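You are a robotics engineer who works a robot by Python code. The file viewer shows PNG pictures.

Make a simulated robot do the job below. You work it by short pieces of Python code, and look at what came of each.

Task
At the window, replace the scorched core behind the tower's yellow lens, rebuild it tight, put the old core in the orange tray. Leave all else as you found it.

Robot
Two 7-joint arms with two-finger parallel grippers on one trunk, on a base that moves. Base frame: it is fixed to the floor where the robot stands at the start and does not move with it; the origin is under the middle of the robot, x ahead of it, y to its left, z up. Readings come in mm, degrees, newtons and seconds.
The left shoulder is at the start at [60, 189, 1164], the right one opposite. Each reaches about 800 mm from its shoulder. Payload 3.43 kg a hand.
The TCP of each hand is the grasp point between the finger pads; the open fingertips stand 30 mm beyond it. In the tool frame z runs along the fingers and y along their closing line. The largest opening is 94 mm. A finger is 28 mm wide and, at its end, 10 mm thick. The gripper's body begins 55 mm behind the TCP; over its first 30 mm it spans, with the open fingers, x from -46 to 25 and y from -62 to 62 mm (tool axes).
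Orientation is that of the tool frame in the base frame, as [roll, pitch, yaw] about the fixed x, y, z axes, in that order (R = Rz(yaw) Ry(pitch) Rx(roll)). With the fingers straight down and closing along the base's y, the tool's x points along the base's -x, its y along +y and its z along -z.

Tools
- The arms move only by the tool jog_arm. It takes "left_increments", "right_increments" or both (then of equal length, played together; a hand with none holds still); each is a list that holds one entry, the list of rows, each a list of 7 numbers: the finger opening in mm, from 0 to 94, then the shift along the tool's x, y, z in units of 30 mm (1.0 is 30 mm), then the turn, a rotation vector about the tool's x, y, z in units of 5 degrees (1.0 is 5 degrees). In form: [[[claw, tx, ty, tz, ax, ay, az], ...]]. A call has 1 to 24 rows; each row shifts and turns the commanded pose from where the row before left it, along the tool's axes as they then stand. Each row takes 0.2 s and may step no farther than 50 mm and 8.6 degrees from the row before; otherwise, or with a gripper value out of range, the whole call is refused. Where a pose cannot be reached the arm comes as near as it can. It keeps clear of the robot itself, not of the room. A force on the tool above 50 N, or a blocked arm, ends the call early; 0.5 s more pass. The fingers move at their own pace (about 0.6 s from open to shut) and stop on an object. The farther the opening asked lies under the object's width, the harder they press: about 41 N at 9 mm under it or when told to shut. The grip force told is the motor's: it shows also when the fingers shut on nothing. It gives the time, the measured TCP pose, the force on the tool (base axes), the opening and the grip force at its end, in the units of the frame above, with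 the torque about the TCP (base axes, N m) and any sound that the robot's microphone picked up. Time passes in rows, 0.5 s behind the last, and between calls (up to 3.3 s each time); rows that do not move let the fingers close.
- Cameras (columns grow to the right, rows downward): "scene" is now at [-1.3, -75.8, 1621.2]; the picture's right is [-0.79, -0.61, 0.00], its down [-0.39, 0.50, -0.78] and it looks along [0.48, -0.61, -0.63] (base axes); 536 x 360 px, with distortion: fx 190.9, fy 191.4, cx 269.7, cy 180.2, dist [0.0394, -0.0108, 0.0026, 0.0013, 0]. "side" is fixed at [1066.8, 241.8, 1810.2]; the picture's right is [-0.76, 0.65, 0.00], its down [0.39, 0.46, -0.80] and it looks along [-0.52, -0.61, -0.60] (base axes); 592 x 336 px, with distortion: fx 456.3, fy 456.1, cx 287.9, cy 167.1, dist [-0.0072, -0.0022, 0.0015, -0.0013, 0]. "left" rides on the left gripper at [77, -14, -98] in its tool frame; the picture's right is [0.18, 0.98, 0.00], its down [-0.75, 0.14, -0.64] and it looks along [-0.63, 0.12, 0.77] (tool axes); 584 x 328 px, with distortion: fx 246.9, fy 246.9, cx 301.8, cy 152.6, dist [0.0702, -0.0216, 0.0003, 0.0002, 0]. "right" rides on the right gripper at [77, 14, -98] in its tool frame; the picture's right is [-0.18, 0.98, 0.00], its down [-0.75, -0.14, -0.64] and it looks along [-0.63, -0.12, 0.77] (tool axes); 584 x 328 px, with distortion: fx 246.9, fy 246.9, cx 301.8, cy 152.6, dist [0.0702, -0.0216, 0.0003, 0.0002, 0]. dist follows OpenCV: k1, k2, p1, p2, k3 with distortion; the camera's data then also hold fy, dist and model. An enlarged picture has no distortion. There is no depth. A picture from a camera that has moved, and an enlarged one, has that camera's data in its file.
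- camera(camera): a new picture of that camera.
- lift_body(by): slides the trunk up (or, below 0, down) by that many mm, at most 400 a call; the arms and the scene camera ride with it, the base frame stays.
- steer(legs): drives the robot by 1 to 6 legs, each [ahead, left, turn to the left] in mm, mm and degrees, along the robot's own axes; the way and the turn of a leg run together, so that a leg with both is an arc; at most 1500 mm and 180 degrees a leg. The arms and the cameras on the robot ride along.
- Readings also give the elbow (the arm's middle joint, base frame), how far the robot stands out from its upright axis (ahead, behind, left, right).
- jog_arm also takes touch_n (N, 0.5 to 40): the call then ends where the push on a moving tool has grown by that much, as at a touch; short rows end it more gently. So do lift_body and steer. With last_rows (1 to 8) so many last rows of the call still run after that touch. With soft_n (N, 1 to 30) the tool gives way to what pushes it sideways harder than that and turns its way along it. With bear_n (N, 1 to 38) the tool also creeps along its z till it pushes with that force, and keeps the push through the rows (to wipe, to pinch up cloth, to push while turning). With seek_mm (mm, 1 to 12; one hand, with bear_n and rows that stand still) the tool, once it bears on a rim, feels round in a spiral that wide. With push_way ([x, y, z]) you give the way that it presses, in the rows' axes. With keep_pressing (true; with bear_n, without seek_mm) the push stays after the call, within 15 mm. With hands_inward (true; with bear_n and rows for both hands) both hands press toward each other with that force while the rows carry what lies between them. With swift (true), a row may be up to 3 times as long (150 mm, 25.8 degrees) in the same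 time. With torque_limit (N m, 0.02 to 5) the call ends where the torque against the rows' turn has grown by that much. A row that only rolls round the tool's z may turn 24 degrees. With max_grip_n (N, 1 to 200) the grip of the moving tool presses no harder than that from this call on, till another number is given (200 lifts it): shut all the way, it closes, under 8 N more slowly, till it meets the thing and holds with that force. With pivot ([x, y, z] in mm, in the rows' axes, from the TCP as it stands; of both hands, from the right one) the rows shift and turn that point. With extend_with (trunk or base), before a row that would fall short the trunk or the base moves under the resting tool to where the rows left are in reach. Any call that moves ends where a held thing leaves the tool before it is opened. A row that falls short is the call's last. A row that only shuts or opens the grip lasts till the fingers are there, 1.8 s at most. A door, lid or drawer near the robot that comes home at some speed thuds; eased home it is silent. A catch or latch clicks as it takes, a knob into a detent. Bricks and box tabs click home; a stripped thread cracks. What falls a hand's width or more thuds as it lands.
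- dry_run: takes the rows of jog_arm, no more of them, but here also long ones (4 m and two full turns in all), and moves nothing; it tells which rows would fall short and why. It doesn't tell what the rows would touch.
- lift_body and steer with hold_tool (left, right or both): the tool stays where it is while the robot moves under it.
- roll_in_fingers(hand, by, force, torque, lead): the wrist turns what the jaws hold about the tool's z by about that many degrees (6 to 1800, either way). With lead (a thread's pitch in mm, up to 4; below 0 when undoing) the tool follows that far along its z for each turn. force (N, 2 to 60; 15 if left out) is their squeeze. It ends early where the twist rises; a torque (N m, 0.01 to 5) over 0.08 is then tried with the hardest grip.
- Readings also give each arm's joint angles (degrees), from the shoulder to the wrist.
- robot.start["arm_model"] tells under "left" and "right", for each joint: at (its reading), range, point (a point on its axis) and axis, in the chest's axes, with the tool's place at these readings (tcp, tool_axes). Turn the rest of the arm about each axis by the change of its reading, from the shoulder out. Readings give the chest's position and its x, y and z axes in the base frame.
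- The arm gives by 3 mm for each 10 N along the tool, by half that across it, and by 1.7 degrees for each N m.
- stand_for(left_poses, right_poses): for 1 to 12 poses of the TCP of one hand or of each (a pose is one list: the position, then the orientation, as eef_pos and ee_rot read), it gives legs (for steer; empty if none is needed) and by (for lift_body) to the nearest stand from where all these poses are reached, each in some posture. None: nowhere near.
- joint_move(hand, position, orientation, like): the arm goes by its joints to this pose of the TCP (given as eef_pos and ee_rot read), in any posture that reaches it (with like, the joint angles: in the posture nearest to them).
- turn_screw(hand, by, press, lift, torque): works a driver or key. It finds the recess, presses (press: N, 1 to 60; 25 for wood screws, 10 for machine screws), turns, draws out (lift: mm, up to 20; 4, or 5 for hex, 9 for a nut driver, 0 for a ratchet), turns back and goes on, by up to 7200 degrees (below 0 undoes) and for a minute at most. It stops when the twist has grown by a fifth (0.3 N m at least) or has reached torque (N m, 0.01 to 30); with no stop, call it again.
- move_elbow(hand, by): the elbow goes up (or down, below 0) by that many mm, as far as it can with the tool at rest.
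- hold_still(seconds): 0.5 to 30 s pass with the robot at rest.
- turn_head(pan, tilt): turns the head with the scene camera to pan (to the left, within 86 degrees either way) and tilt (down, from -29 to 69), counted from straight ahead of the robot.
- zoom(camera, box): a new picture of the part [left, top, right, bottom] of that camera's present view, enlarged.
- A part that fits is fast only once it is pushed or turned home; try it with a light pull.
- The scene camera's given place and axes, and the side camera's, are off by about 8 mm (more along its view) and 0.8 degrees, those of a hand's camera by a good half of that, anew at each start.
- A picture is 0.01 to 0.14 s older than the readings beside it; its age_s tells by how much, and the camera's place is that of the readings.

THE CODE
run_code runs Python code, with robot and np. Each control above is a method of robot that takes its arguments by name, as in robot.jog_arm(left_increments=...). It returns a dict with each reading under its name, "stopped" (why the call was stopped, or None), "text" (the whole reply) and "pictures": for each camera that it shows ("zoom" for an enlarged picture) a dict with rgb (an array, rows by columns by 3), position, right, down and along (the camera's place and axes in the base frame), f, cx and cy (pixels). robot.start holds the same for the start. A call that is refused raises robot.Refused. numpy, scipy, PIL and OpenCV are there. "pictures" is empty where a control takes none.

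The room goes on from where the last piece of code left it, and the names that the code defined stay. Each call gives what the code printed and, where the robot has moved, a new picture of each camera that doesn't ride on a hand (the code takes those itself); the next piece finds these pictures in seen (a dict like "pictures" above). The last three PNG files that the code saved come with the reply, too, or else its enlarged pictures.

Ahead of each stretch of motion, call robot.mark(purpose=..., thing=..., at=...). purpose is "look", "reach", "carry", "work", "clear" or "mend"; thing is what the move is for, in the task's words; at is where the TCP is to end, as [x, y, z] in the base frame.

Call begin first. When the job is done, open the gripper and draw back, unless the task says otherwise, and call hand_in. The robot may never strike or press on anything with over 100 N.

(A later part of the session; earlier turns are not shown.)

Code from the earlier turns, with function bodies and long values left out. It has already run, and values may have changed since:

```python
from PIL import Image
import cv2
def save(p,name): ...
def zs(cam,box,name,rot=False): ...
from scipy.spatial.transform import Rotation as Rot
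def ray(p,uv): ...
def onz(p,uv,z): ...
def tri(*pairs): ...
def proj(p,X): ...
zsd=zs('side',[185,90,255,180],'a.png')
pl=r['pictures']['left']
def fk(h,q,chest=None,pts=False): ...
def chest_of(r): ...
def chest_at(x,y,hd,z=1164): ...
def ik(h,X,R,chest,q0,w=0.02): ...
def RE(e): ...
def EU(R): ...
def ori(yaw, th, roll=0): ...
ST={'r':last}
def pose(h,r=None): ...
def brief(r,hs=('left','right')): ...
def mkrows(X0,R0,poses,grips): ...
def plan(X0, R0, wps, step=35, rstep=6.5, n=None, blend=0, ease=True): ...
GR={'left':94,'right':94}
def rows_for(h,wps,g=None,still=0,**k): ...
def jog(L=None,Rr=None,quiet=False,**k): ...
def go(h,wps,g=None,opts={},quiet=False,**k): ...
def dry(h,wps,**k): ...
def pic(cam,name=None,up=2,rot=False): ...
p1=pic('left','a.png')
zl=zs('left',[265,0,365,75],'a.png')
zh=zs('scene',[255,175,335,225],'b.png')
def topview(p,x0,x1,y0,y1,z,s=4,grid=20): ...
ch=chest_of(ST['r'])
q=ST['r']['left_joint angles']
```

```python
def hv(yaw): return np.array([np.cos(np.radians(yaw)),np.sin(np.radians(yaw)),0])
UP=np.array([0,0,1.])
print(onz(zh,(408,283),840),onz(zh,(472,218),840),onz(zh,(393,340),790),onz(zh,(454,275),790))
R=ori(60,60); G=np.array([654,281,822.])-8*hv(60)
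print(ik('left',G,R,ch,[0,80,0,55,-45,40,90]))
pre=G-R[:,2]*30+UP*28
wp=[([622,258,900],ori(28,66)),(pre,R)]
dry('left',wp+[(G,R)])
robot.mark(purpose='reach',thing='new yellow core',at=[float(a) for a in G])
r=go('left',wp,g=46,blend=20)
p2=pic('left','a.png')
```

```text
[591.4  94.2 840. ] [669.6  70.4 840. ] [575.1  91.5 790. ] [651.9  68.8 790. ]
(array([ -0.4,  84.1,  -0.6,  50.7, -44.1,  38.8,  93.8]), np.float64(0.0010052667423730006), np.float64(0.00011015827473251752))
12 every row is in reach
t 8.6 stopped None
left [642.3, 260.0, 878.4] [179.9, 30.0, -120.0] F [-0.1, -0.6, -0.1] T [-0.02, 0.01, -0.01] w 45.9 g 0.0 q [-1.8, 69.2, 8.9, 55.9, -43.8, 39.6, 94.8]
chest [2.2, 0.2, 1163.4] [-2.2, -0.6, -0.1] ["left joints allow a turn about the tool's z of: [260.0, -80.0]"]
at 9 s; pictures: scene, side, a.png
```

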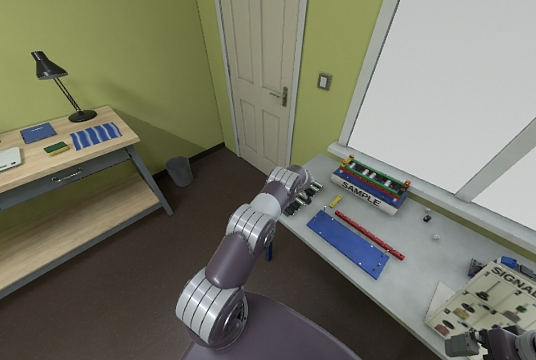

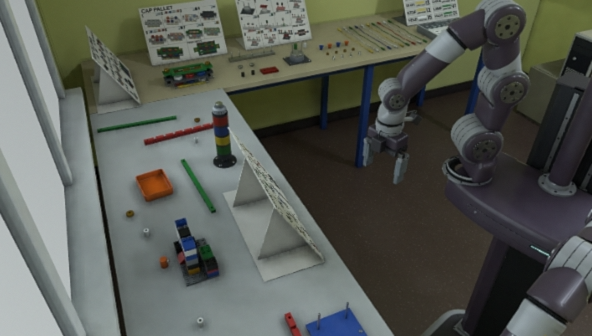

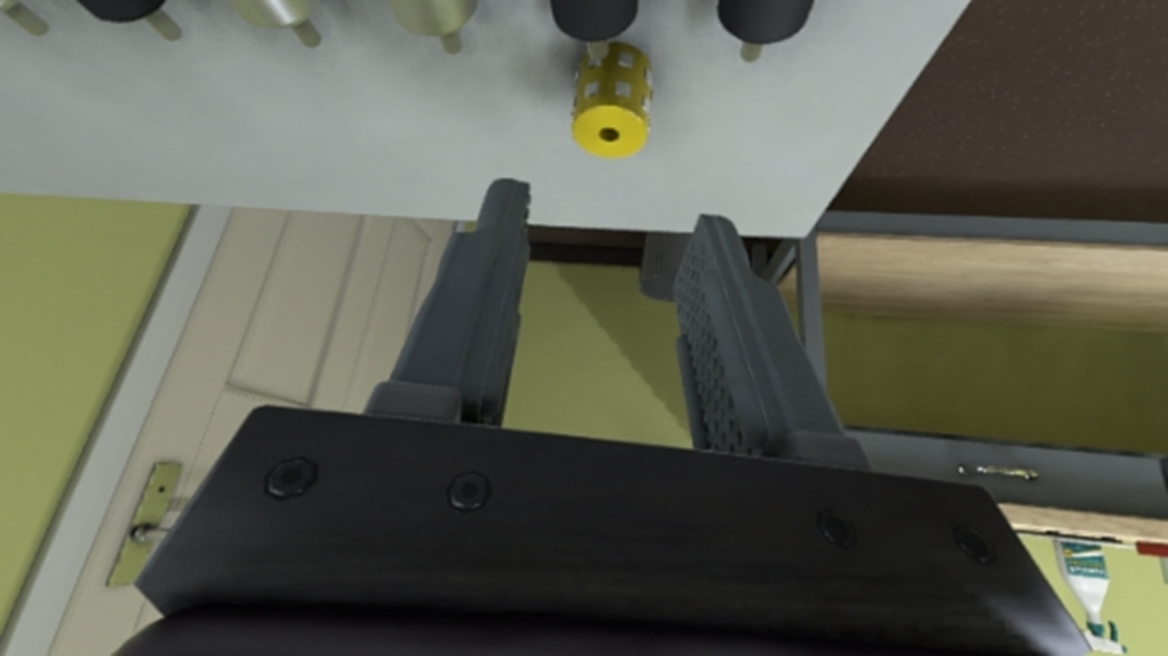

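```python
zl2=zs('left',[235,10,385,120],'a.png')
X,R=pose('left')
im=zl2['rgb'].copy()
w=ST['r']['left_gripper_width']/2
for s in (-1,1):
    pts=[X+R@np.array(a) for a in [(14,s*w,0),(14,s*w,30),(-14,s*w,30),(14,s*w,30),(14,s*(w+10),30)]]
    uv=proj(zl2,pts); print(uv)
    cv2.polylines(im,[np.round(uv).astype(np.int32)],False,(255,0,0),1)
Image.fromarray(im).resize((im.shape[1]*2,im.shape[0]*2),Image.LANCZOS).save('a.png')
print(tri((zl,(291,227)),(p2,(304.3,66.7))))
```

```text
[[130.8 309.1]
 [153.8 222.9]
 [141.5 349. ]
 [153.8 222.9]
 [ 98.3 213.2]]
[[421.9 355.7]
 [396.9 265.2]
 [358.2 382.4]
 [396.9 265.2]
 [447.4 274. ]]
(array([655. , 281.9, 810.3]), [0.7, 0.7])
at 9 s; pictures: a.png
```

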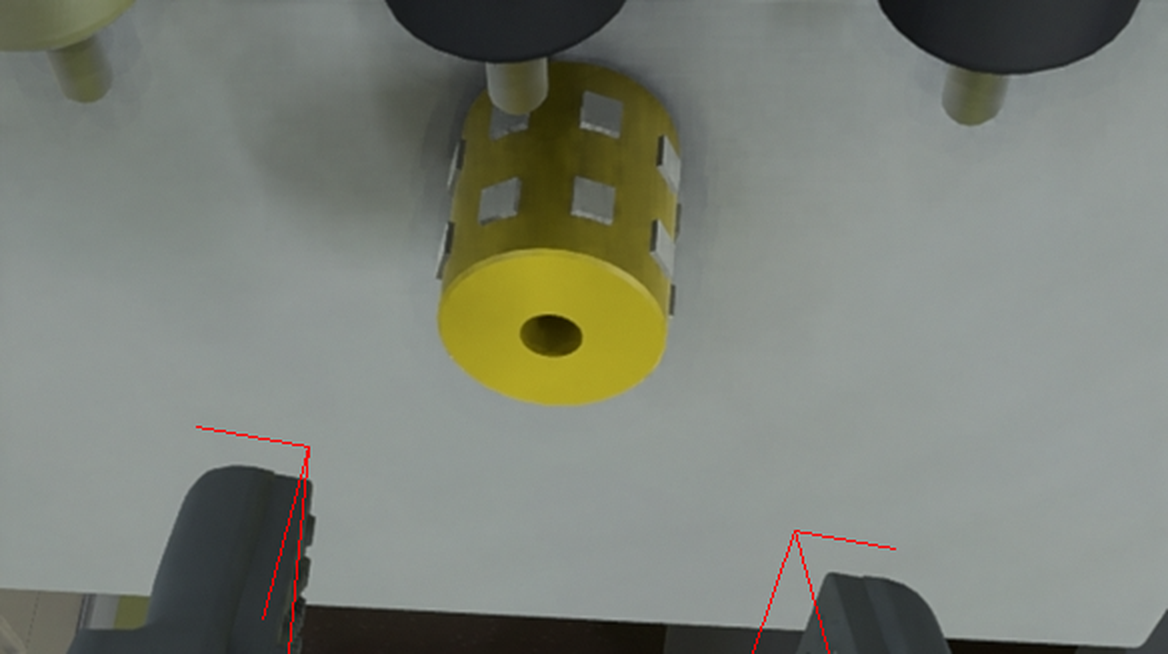

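```python
R=ori(60,60); c=np.array([655,281.9,0])-1.2*R[:,1]
G=c+UP*820-6*hv(60)
print(G)
r=go('left',[(G+UP*22-2*hv(60),R),(G,R)],g=42,step=14,blend=10,opts=dict(touch_n=5))
p3=pic('left','a.png')
zl3=zs('left',[220,50,400,180],'b.png')
```

```text
[653.  276.1 820. ]
t 11.5 stopped None
left [652.3, 278.0, 819.2] [179.7, 29.9, -120.0] F [0.9, 0.0, 0.6] T [-0.01, 0.0, -0.04] w 41.8 g 0.0 q [0.0, 82.8, 5.4, 44.0, -42.4, 40.0, 91.4]
chest [2.4, 0.3, 1163.4] [-2.2, -0.6, -0.1] ["left joints allow a turn about the tool's z of: [260.0, -80.0]"]
at 12 s; pictures: scene, side, a.png, b.png
```

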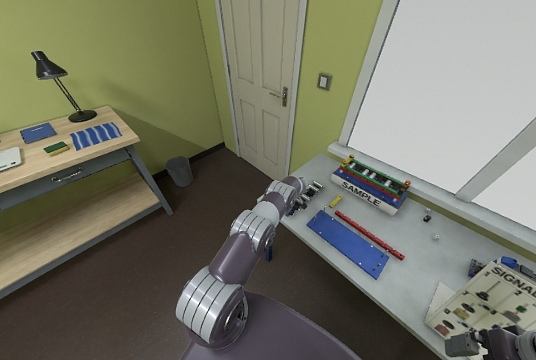

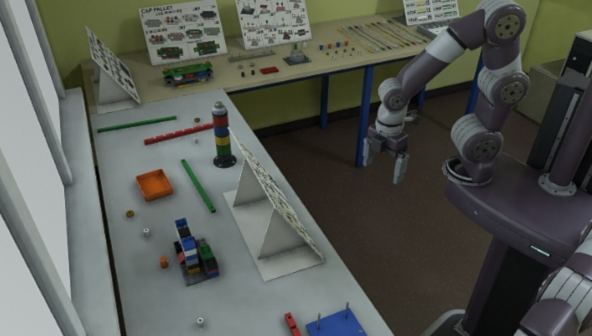

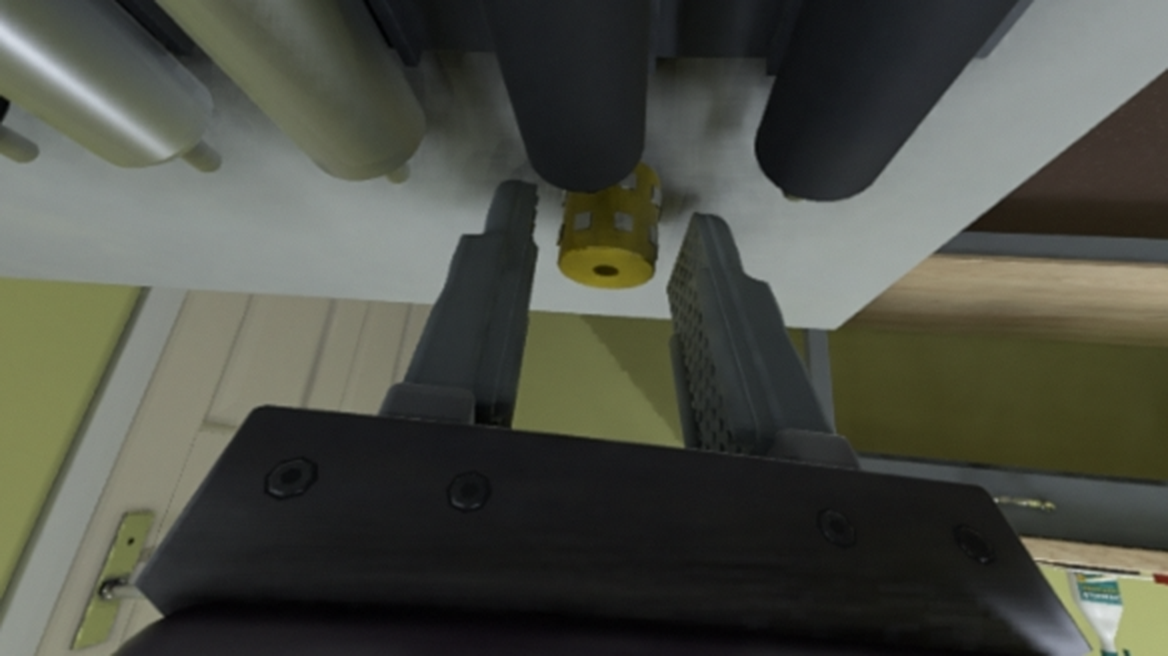

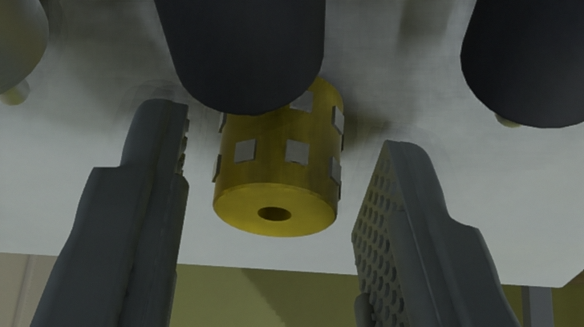

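```python
Xc,e=tri((zl,(291,227)),(p2,(304.3,66.7)),(zl3,(274,214))); X,R=pose('left'); print(Xc,e,R.T@(Xc-X), (Xc-X)@hv(60))
r=jog([[0,0,0,0,0,0,0]],max_grip_n=18)
Ggrip=pose('left')
zl4=zs('left',[220,50,400,180],'a.png')
```

```text
[654.8 281.5 811.5] [0.5, 1.3, 1.3] [ 0.1 -0.5  8.8] 4.311918240422854
t 13.0 stopped None
left [652.3, 278.0, 818.2] [180.0, 29.9, -119.9] F [0.4, 0.2, 0.4] T [0.01, 0.02, 0.01] w 24.8 g 15.4 q [0.0, 82.6, 5.7, 44.2, -42.8, 39.8, 91.9]
chest [2.3, 0.3, 1163.4] [-2.2, -0.6, -0.1] ["left joints allow a turn about the tool's z of: [260.0, -80.0]"]
at 13 s; pictures: scene, side, a.png
```

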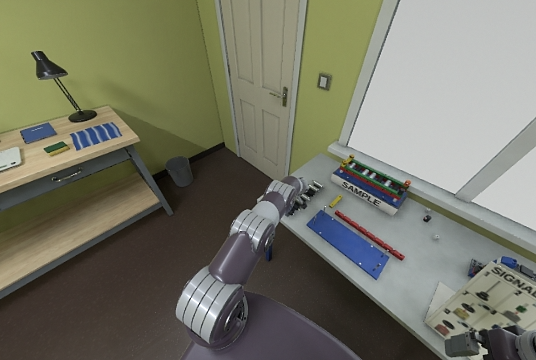

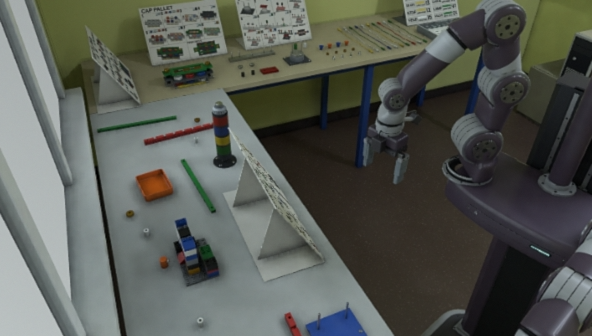

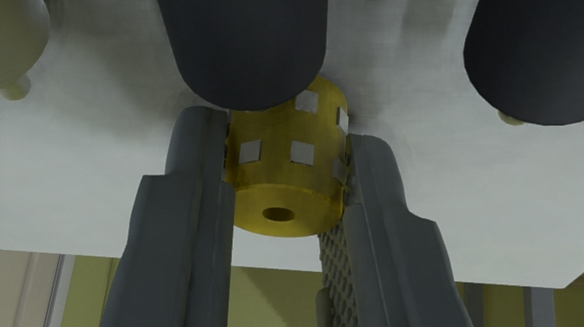

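```python
HD=-17.0; U=hv(HD); V=hv(HD+90); T=np.array([345,-978,0.])
def test(D,Y,zc):
    c=T-D*U-Y*V; ch=chest_at(c[0],c[1],HD,zc); print('stand',c,zc)
    yl=HD+np.degrees(np.arctan2(Y-189,D-60)); yr=HD+np.degrees(np.arctan2(Y+189,D-60))
    for n,h,X,R in [('L nut','left',T+UP*1055,ori(yl,90)),('L nut up','left',T+UP*1095,ori(yl,90)),('R nut up','right',T+UP*1095,ori(yr,90)),
        ('L core','left',T+UP*890,ori(yl,45)),('L core up','left',T+UP*1080,ori(yl,45)),('L table','left',T-100*U+60*V+UP*815,ori(yl,45)),('L table 90','left',T-100*U+60*V+UP*815,ori(yl,90)),
        ('R lens','right',T+UP*880,ori(yr,15)),('R lens up','right',T+UP*1070,ori(yr,15)),('R aside','right',T-200*V+UP*1070,ori(yr-20,15))]:
        q,e,a=ik(h,X,R,ch,[0,30,30,80,0,0,0]); print('  ',n,q,round(e,1),round(a,1))
test(510,60,1264)
im=cv2.resize(seen['side']['rgb'],None,fx=2,fy=2,interpolation=cv2.INTER_CUBIC)
for c,hd in [(np.array([0,0,0.]),0),(T-510*U-60*V,HD)]:
    pts=[c+a*hv(hd)+b*hv(hd+90) for a,b in [(280,280),(280,-280),(-230,-280),(-230,280)]]
    cv2.polylines(im,[np.round(proj(seen['side'],pts)*2).astype(np.int32)],True,(255,255,0),1)
Image.fromarray(im).save('a.png')
```

```text
stand [-160.3 -886.3    0. ] 1264
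   L nut [-16.1  39.5  22.3  74.5  -0.1  43.8   0.1] 0.0 0.0
   L nut up [-16.1  35.6  20.6  75.2  -0.1  48.6   0.1] 0.0 0.0
   R nut up [-28.8  50.5   5.2  69.4   0.1  55.   -0.2] 0.0 0.0
   L core [-16.1  50.6  49.6  76.2   0.1 -41.4  -0.1] 0.0 0.0
   L core up [-16.1  16.4  43.3 100.4   0.2 -24.9  -0.2] 0.0 0.0
   L table [ -8.   60.3  61.8  73.9  -6.4 -60.7  -2.5] 0.0 0.0
   L table 90 [-11.2  60.7  37.9  74.4  -0.4   7.1  -4.4] 0.0 0.0
   R lens [-28.7  72.4  48.1  57.   -0.2 -72.6   0.1] 0.0 0.0
   R lens up [-28.7  28.8  55.8  85.9  -0.3 -65.5   0.1] 0.0 0.0
   R aside [ -3.8  21.   63.6  94.7  -5.2 -74.4   0.1] 0.0 0.0
at 13 s; pictures: a.png
```

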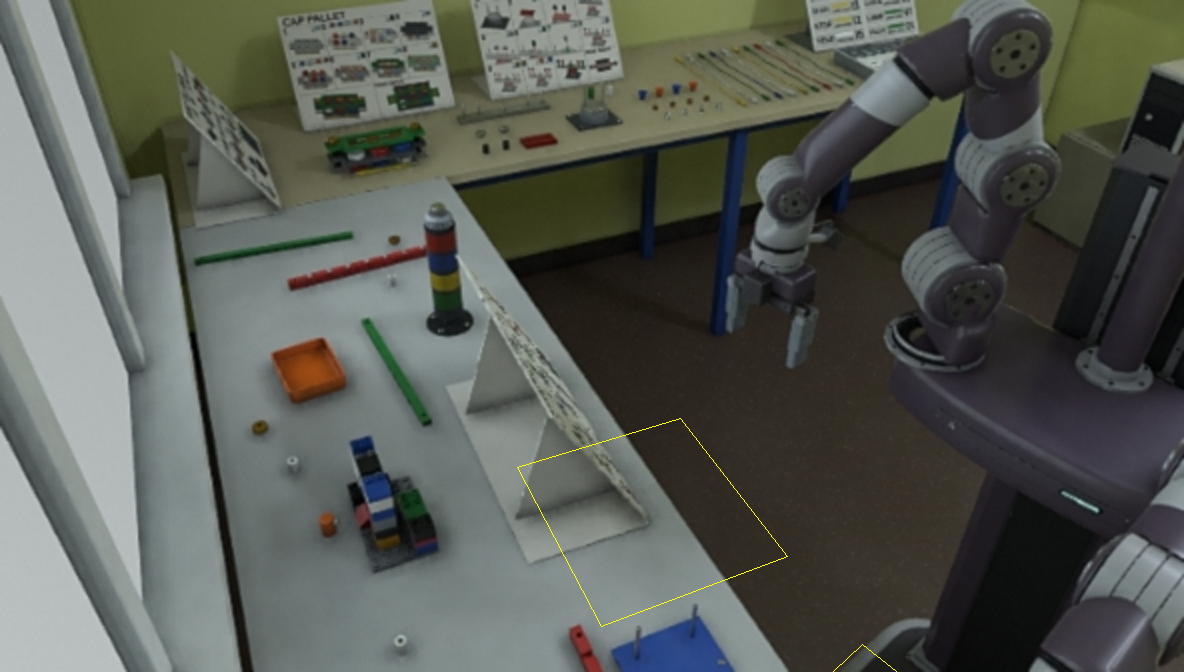

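```python
X,R=pose('left')
spot=T-95*U+75*V
robot.mark(purpose='carry',thing='new yellow core',at=[float(spot[0]),float(spot[1]),819.0])
wp=[(X+UP*75-4*hv(60),R),([540,245,975],ori(30,62)),([410,215,1010],ori(4,60))]
r=go('left',wp,blend=30,step=32)
zl5=zs('left',[220,50,400,180],'a.png')
if r['stopped'] is None and r['left_gripper_width']>20:
    r=robot.lift_body(by=80); ST['r']=r
    x,y,hd=r['robot x, y, heading']; tgt=T-510*U-60*V
    d=Rot.from_euler('z',-hd,degrees=True).apply([tgt[0]-x,tgt[1]-y,0]); a=np.radians(HD-hd)
    leg=Rot.from_euler('z',-a/2).apply(d)*(a/2)/np.sin(a/2); print(leg,np.degrees(a))
    r=robot.steer(legs=[[float(leg[0]),float(leg[1]),float(np.degrees(a))]]); ST['r']=r; brief(r)
    r=robot.turn_head(pan=3,tilt=52); ST['r']=r
```

```text
t 16.5 stopped None
left [408.3, 215.5, 1010.4] [-180.0, 29.6, -176.2] F [0.9, 0.3, 0.0] T [-0.01, 0.01, -0.02] w 24.8 g 15.1 q [4.4, -17.9, 60.8, 107.5, -81.6, -0.3, 81.2]
chest [1.9, -0.0, 1164.4] [-2.2, -0.6, -0.1] ["left joints allow a turn about the tool's z of: [0.0, 0.0]"]
[ -24.7 -902.6    0. ] -16.9
t 22.9 stopped None
left [300.4, -790.6, 1089.6] [-179.9, 29.7, 167.4] F [0.0, 0.2, 0.2] T [-0.01, 0.0, 0.02] w 24.8 g 15.2 q [4.4, -17.9, 60.4, 107.9, -70.3, -0.3, 69.8]
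right [-12.2, -1268.5, 1172.4] [179.9, -0.1, 163.5] F [0.8, 0.1, 0.4] T [-0.02, -0.05, 0.0] w 93.9 g 0.1 q [37.7, -9.5, 16.0, 131.1, 0.0, 42.5, -37.7]
chest [-152.7, -880.0, 1241.7] [-155.1, -882.4, -16.5] []
at 24 s; pictures: scene, side, a.png
```

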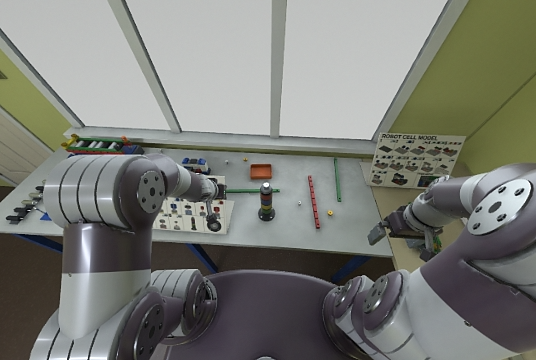

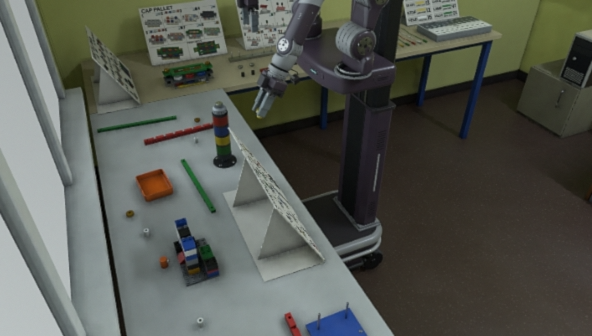

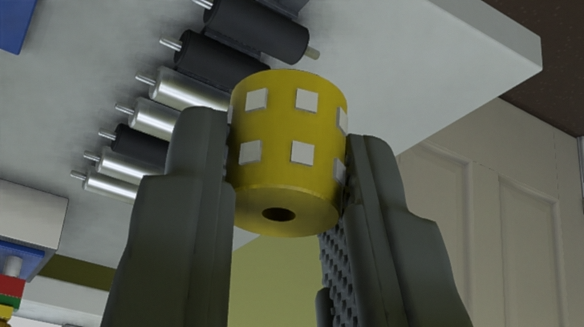

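```python
zt=zs('scene',[235,175,300,228],'a.png')
sc=robot.camera(camera='scene')['pictures']['scene']
zm=zs('scene',[195,150,355,255],'b.png')
pL=pic('left','c.png',rot=True)
print({k:v for k,v in zt.items() if k!='rgb'})
```

```text
{'position': array([-130.6, -884.3, 1680.8]), 'right': array([-0.2, -1. , -0. ]), 'down': array([-0.8,  0.2, -0.6]), 'along': array([ 0.6, -0.1, -0.8]), 'f': 1295.9, 'cx': 282.8, 'cy': 35.2, 'age_s': 0.139}
at 24 s; pictures: a.png, b.png, c.png
```

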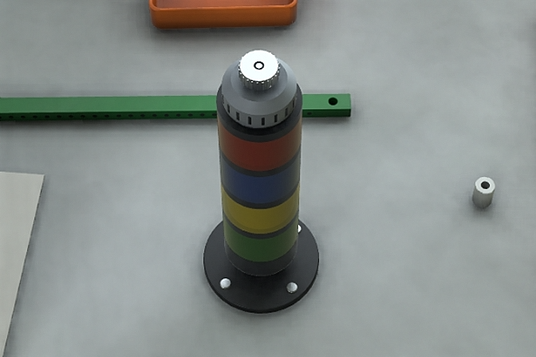

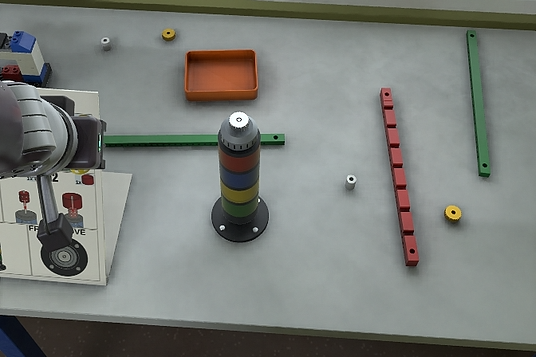

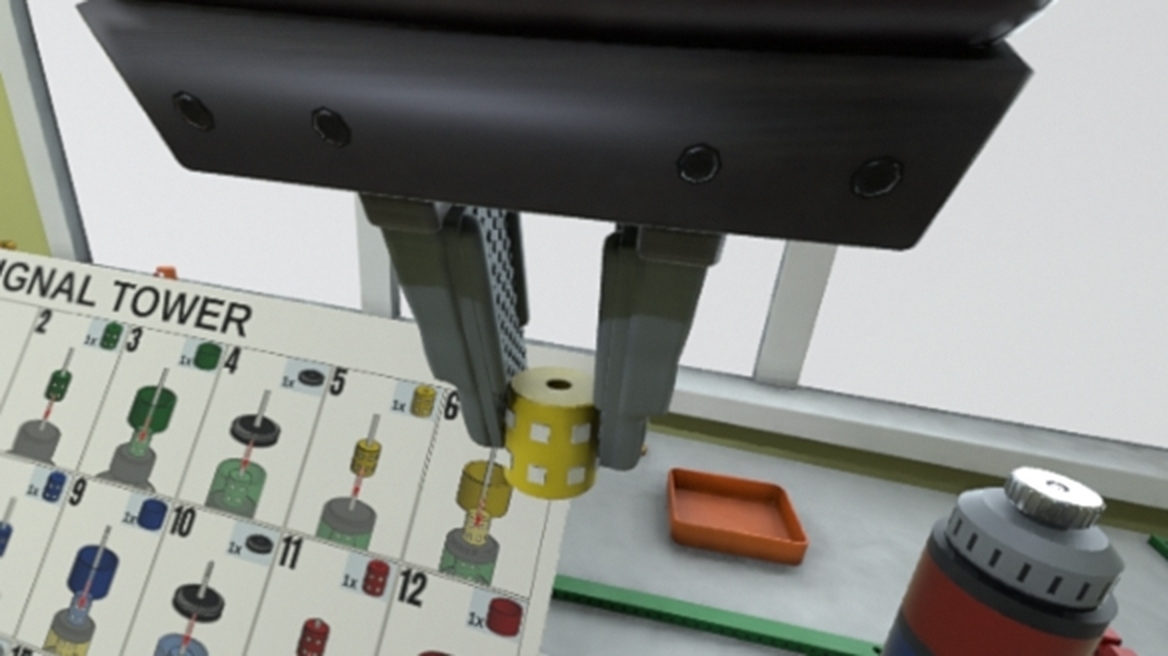

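```python
zA=zs('left',[10,0,160,105],'a.png',True)
zB=zs('left',[330,20,500,150],'b.png',True)
zC=zs('left',[440,20,584,180],'c.png',True)
print(zA['rgb'].shape)
```

```text
(327, 584, 3)
at 24 s; pictures: a.png, b.png, c.png
```

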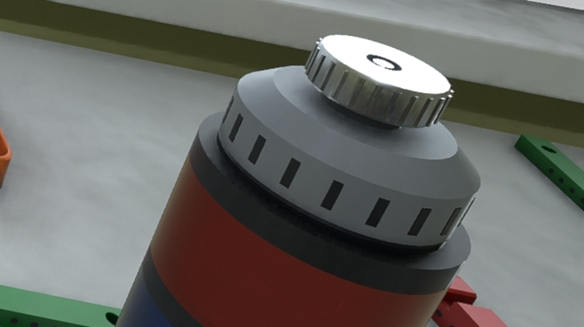

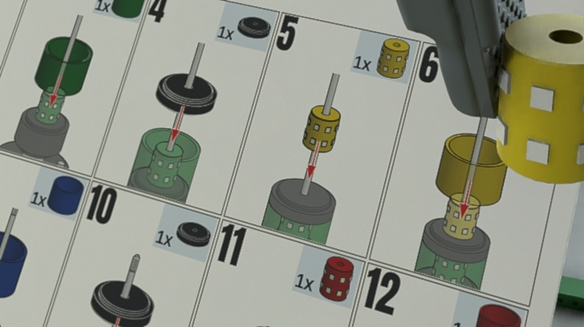

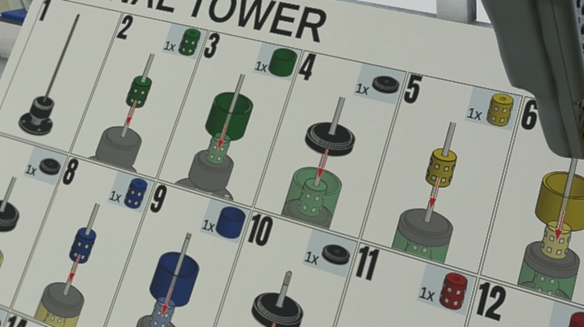

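```python
print('L+scene',tri((zA,(199,263)),(zt,(259,65))))
print('L+side',tri((zA,(199,263)),(zsd,(291,48))))
print('scene+side',tri((zt,(259,65)),(zsd,(291,48))))
print('all',tri((zA,(199,263)),(zt,(259,65)),(zsd,(291,48))))
print('base centre by scene', onz(zt,(261.5,259),790), 'side',onz(zsd,(314,263),790))
def tf(P): P=np.array(P); return np.array([(P-T)@U,(P-T)@V,P[2]])
for n,uv in dict(sign_front=(105,285),sign_back=(132,173),edge1=(20,316),edge2=(520,347),spacer=(351,188),red1=(412,264),green=(283,146),tray=(221,80),base=(240,220)).items():
    print(n,tf(onz(zm,uv,785)))
zs2=zs('side',[196,92,252,176],'a.png')
Image.fromarray(zs2['rgb'][:, 200:400]).resize((600,3*zs2['rgb'].shape[0]),Image.LANCZOS).save('a.png')
Image.fromarray(zt['rgb'][30:330, 180:340]).resize((480,900),Image.LANCZOS).save('b.png')
```

```text
L+scene (array([ 334.8, -981.8, 1042. ]), [1.3, 1.3])
L+side (array([ 340.1, -989.5, 1035.5]), [2.1, 2.1])
scene+side (array([ 342.1, -983.4, 1035.7]), [1.3, 1.3])
all (array([ 340. , -985.1, 1037. ]), [3.8, 2.9, 2.5])
base centre by scene [ 338.6 -980.2  790. ] side [ 344.2 -980.3  790. ]
sign_front [-126.6  183.9  785. ]
sign_back [ 64.4 178.  785. ]
edge1 [-178.7  294.1  785. ]
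edge2 [-179.5 -398.9  785. ]
spacer [  57.7 -177.5  785. ]
red1 [ -67.  -263.1  785. ]
green [132.5 -66.2 785. ]
tray [271.   50.8 785. ]
base [-10.1  -3.9 785. ]
at 24 s; pictures: a.png, b.png
```

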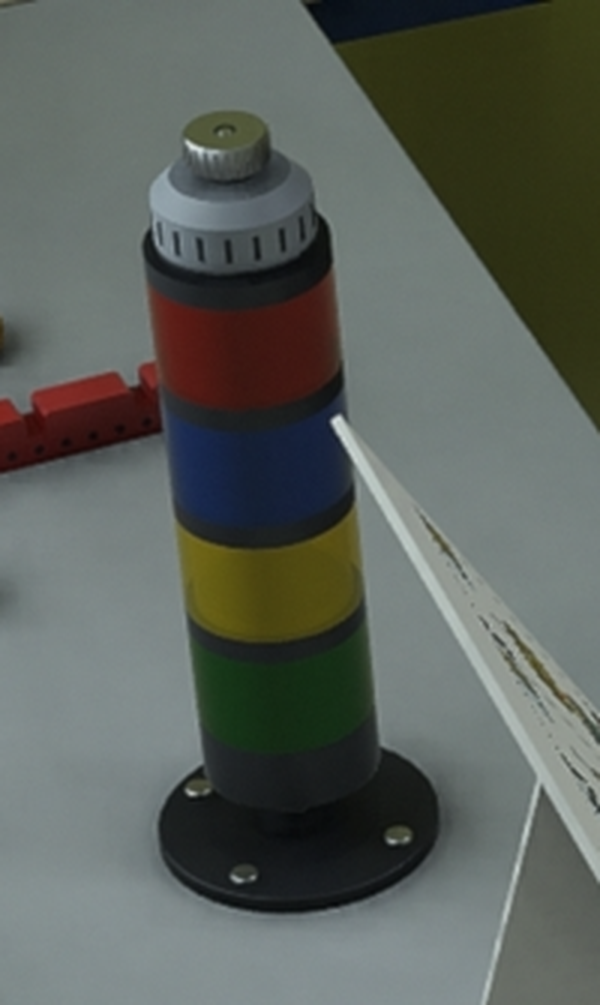

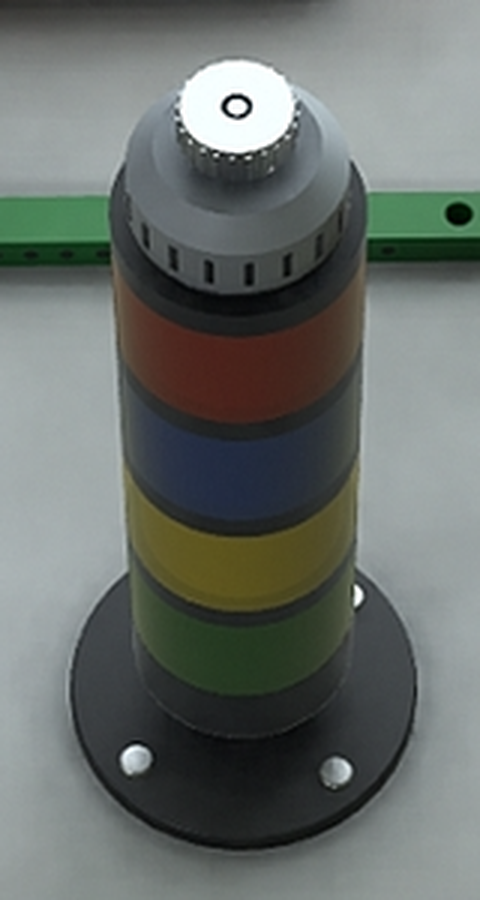

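```python
T=np.array([340,-984,0.])
def tp(u,v,z): return T+u*U+v*V+z*UP
YC=-28
NEW=tp(-100,60,0)
R=ori(YC,60); G=NEW-4.3*hv(YC)+UP*818.5
robot.mark(purpose='carry',thing='new yellow core',at=[float(a) for a in G])
wp=[(G+UP*190+12*V,ori(-24,60)),(G+UP*12,R)]
dry('left',wp)
r=go('left',wp,blend=50,step=32)
pL2=pic('left','a.png',rot=True)
r=go('left',[(G-UP*3,R)],step=3,ease=False,opts=dict(touch_n=2.5))
```

```text
11 every row is in reach
t 28.2 stopped None
left [260.6, -895.4, 829.3] [179.8, 29.8, 152.1] F [-0.1, 0.0, 0.1] T [-0.01, -0.02, 0.02] w 24.8 g 15.6 q [-15.3, 44.7, 62.2, 81.8, 3.3, -38.6, 0.8]
chest [-152.2, -883.0, 1247.0] [-155.1, -882.4, -16.5] ["left joints allow a turn about the tool's z of: [170.0, -170.0]"]
t 29.8 stopped stopped in row 5 (left hand): the force on the tool changed by as much as was asked; the commanded pose now lies on the row's line, as far along as the tool got
left [256.3, -895.2, 818.1] [-179.7, 30.5, 151.9] F [0.4, 0.7, 1.5] T [0.03, -0.03, 0.0] w 24.8 g 15.3 q [-15.1, 47.1, 62.7, 79.9, 2.3, -40.1, 1.3]
chest [-152.3, -883.0, 1247.0] [-155.1, -882.4, -16.5] ["left joints allow a turn about the tool's z of: [170.0, -170.0]", "stopped in row 5 (left hand): the force on the tool changed by as much as was asked; the commanded pose now lies on the row's line, as far along as the tool got"]
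at 30 s; pictures: scene, side, a.png
```

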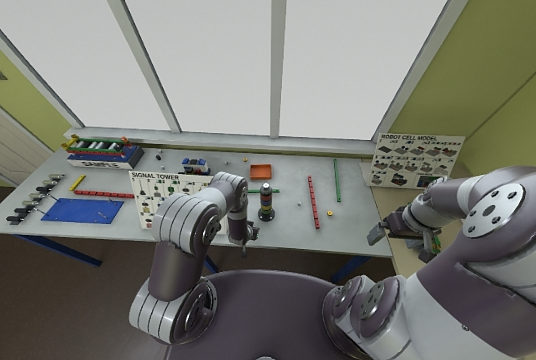

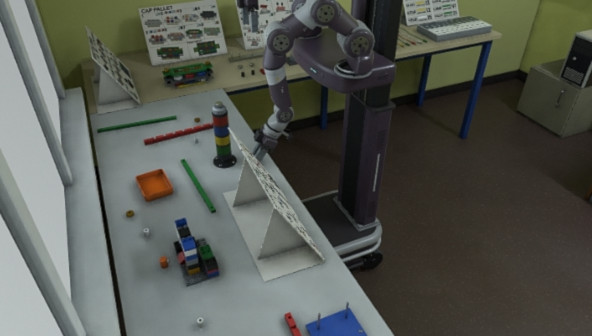

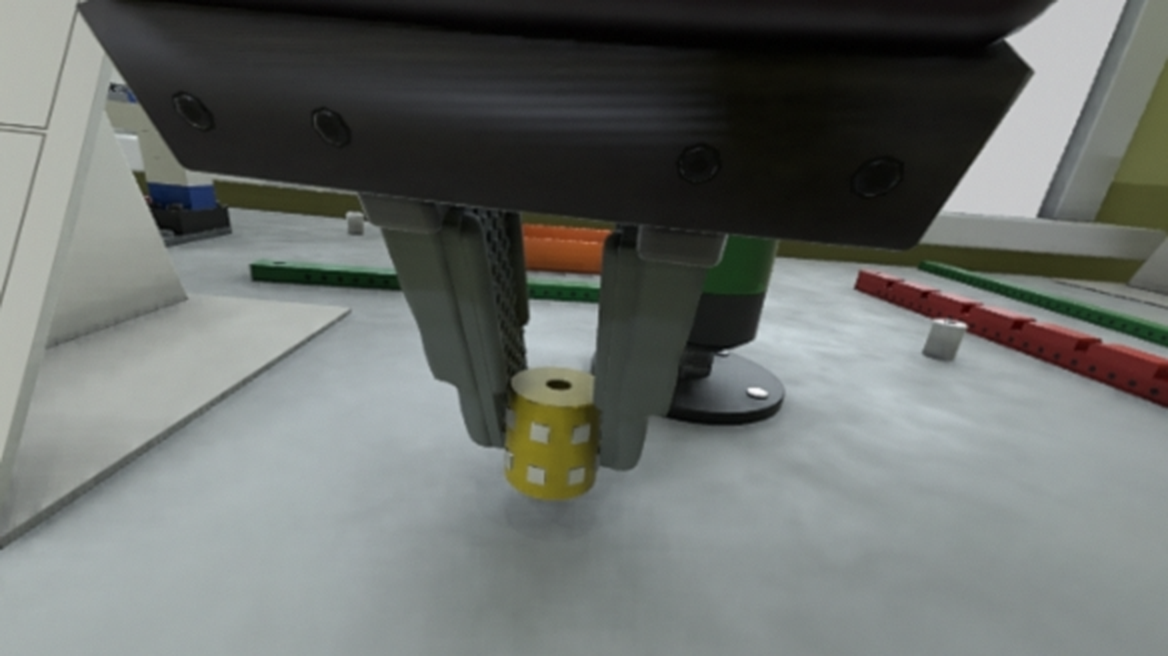

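```python
CMD={h:pose(h) for h in ('left','right')}
def rows_for(h,wps,g=None,still=0,pre=0,frm=None,**k):
    X0,R0=frm or CMD[h]; ps=[(X0,R0)]*pre+plan(X0,R0,wps,**k); ps+= [ps[-1]]*still
    g=GR[h] if g is None else g
    gs=[g]*len(ps) if np.isscalar(g) else (list(g)+[g[-1]]*24)[:len(ps)]
    return mkrows(X0,R0,ps,gs)
def adv(P,rows):
    X,R=P
    for a in rows:
        X=X+R@np.array(a[1:4])*30; R=R@Rot.from_rotvec(np.radians(np.array(a[4:7])*5)).as_matrix()
    return X,R
def jog(L=None,Rr=None,quiet=False,**k):
    a={}
    if L is not None: a['left_increments']=[L]
    if Rr is not None: a['right_increments']=[Rr]
    r=robot.jog_arm(**a,**k); ST['r']=r
    for h,x in (('left',L),('right',Rr)):
        if x is None: continue
        GR[h]=x[-1][0]
        CMD[h]=adv(CMD[h],x) if r['stopped'] is None and not any(q in k for q in ('bear_n','soft_n','pivot')) else pose(h)
    if not quiet:
        hs=[h for h,x in (('left',L),('right',Rr)) if x is not None]; brief(r,hs)
        for h in hs: print('  err',h,pose(h)[0]-CMD[h][0],np.degrees(Rot.from_matrix(pose(h)[1]@CMD[h][1].T).as_rotvec()))
    return r
Xs,Rs=pose('left'); NEWset=(Xs,Rs); NEW=Xs+4.3*hv(YC); NEW[2]=0; print(NEW)
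zl6=zs('left',[220,50,400,180],'b.png')
robot.mark(purpose='clear',thing='new yellow core',at=[float(a) for a in Xs+UP*50])
r=go('left',[(Xs+UP*45,Rs)],g=46,pre=2,step=25)
pL3=pic('left','c.png',rot=True)
YN=-32
robot.mark(purpose='reach',thing="tower's nut",at=[340,-984,1052])
wp=[(tp(-95,45,1085),ori(-30,80)),(tp(0,0,1094),ori(YN,90))]
dry('left',wp)
r=go('left',wp,blend=35,step=34,still=1)
pL4=pic('left','a.png',rot=True)
```

```text
[ 260.1 -897.2    0. ]
t 31.7 stopped None
left [255.9, -894.7, 864.6] [-179.8, 30.5, 151.8] F [-0.4, 0.5, -0.2] T [-0.01, -0.01, 0.02] w 45.9 g 0.0 q [-15.4, 36.7, 62.6, 88.6, 2.6, -38.3, 1.2]
chest [-152.4, -883.0, 1246.9] [-155.1, -882.4, -16.5] ["left joints allow a turn about the tool's z of: [170.0, -170.0]"]
  err left [-0.4  0.5  1.5] [ 0.1 -0.  -0. ]
11 left hand would fall short: row 6, 7, 8, 9, 10, 11 (row 6: the arm can't take that pose from this posture; short by 16.0 mm and 1.0 degrees; another posture of the arm reaches the last pose; with extend_with the robot looks for a place from which the rows are in reach)
t 33.5 stopped None
left [264.1, -909.8, 1034.6] [-179.7, 14.7, 150.7] F [0.3, 0.3, 0.0] T [0.01, 0.02, 0.01] w 45.9 g 0.1 q [-15.9, 33.6, 2.3, 130.3, 30.4, -1.0, -27.4]
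chest [-152.2, -883.1, 1246.9] [-155.1, -882.4, -16.5] ["left hand out of reach, approached as far as the arm can: row 7 (row 7: the arm can't take that pose from this posture; short by 28.0 mm and 3.0 degrees)", "left joints allow a turn about the tool's z of: [150.0, -330.0]"]
  err left [-75.9  74.2 -59.4] [ -7.8 -12.5   2.6]
at 34 s; pictures: scene, side, b.png, c.png, a.png
```

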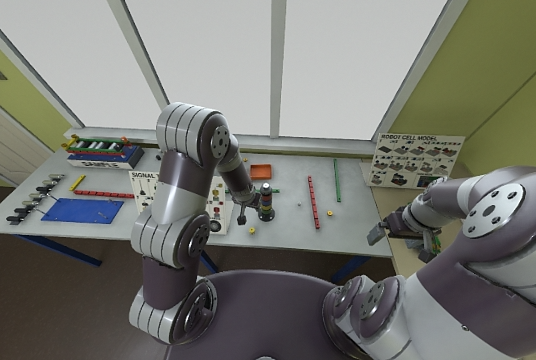

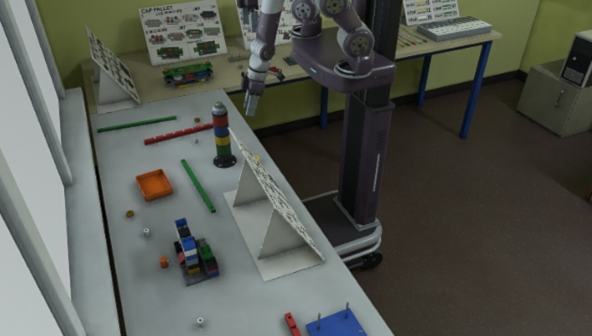

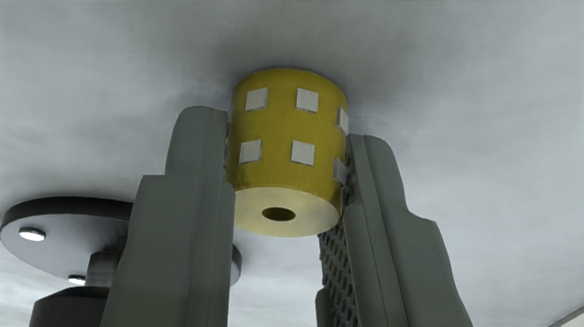

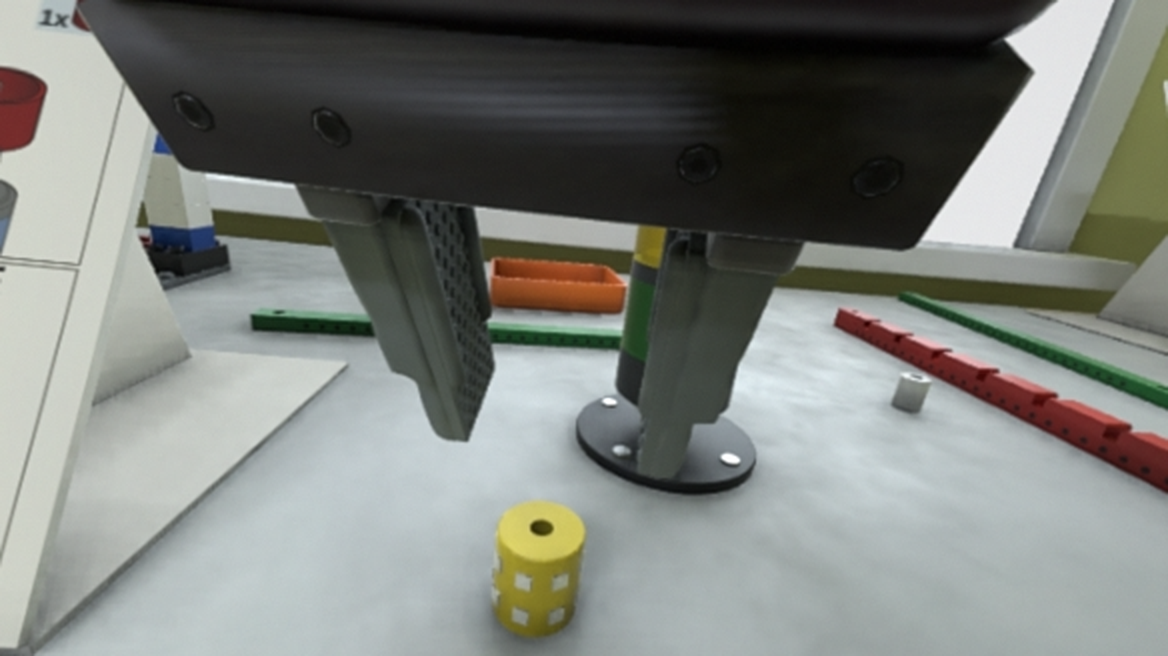

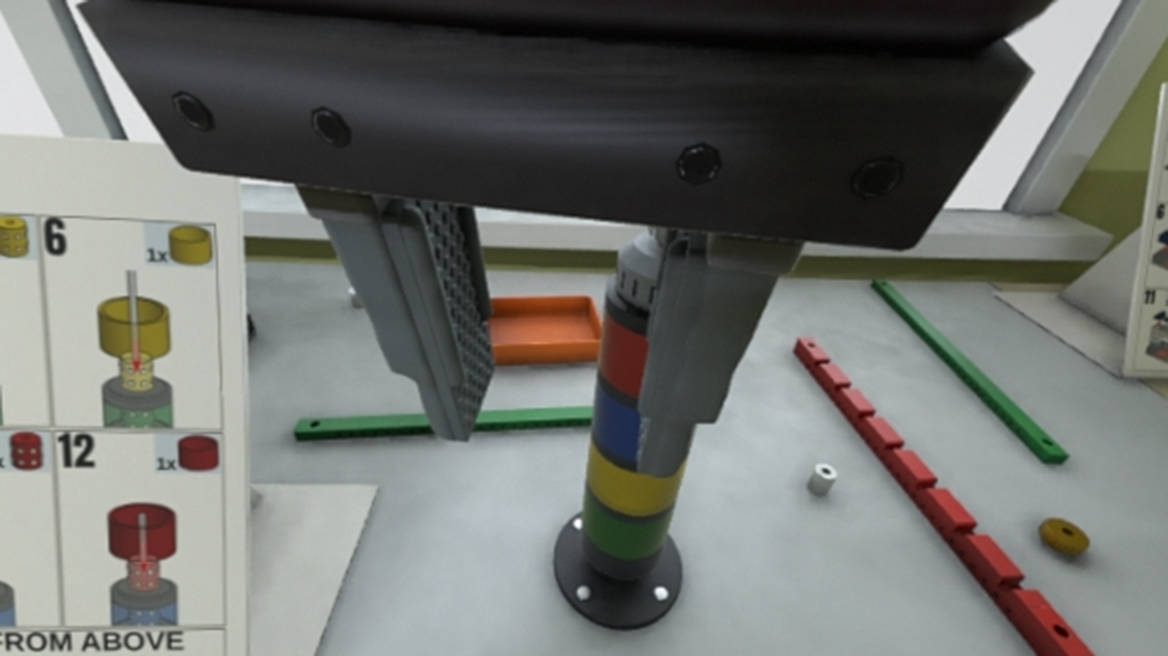

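```python
CMD['left']=pose('left')
ch=chest_of(ST['r']); q=ST['r']['left_joint angles']
print(ik('left',tp(0,0,1094),ori(-32,90),ch,[-16,30,20,80,0,45,0]))
X,R=pose('left')
for name,wp,k in [
 ('a',[(tp(-70,36,1090),ori(-30,84)),(tp(0,0,1094),ori(-32,90))],dict(blend=25,step=30)),
 ('b',[(tp(-70,36,1090),ori(-30,84)),(tp(0,0,1094),ori(-32,90))],dict(blend=25,step=20,rstep=3)),
 ('c',[(X+UP*20+10*U,ori(-30,83)),(tp(-60,30,1092),ori(-32,90)),(tp(0,0,1094),ori(-32,90))],dict(blend=15,step=25,rstep=4)),
 ]:
    print(name,end=' '); dry('left',wp,**k)
```

```text
(array([-18.4,  33.9,  19. ,  77.2,  -0. ,  49.9,   2.9]), np.float64(0.001007795067826059), np.float64(0.0002131746090545196))
a 7 every row is in reach
b 9 every row is in reach
c 9 every row is in reach
at 34 s; pictures: scene, side
```

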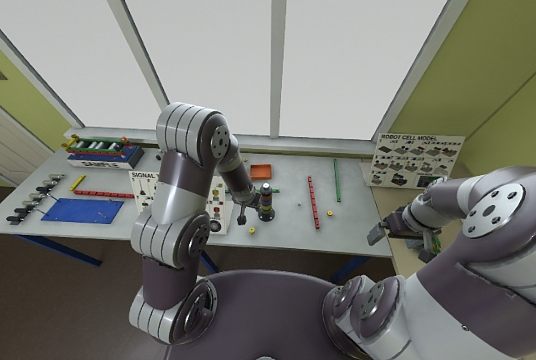

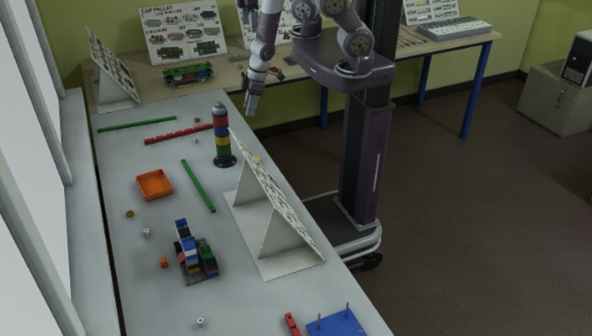

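```python
def go(h,wps,g=None,opts={},quiet=False,**k):
    rows=rows_for(h,wps,g,**k)
    t=robot.dry_run(**{h+'_increments':[rows]})['text']
    if 'every row is in reach' not in t: raise RuntimeError(t)
    return jog(rows if h=='left' else None,rows if h=='right' else None,quiet=quiet,**opts)
r=go('left',[(tp(-70,36,1090),ori(-30,84)),(tp(0,0,1094),ori(-32,90))],blend=25,step=22,rstep=3.5,still=1)
pL5=pic('left','a.png',rot=True)
zN=zs('left',[240,30,380,140],'b.png')
```

```text
t 36.1 stopped None
left [339.8, -983.2, 1093.7] [180.0, -0.2, 148.0] F [-0.5, -0.1, -0.3] T [0.04, -0.04, 0.04] w 45.9 g 0.0 q [-18.3, 50.6, -15.3, 97.6, 0.0, 47.3, 2.8]
chest [-152.2, -883.3, 1247.5] [-155.1, -882.4, -16.5] ["left joints allow a turn about the tool's z of: [170.0, -170.0]"]
  err left [-0.2  0.8 -0.3] [0.1 0.2 0. ]
at 36 s; pictures: scene, side, a.png, b.png
```

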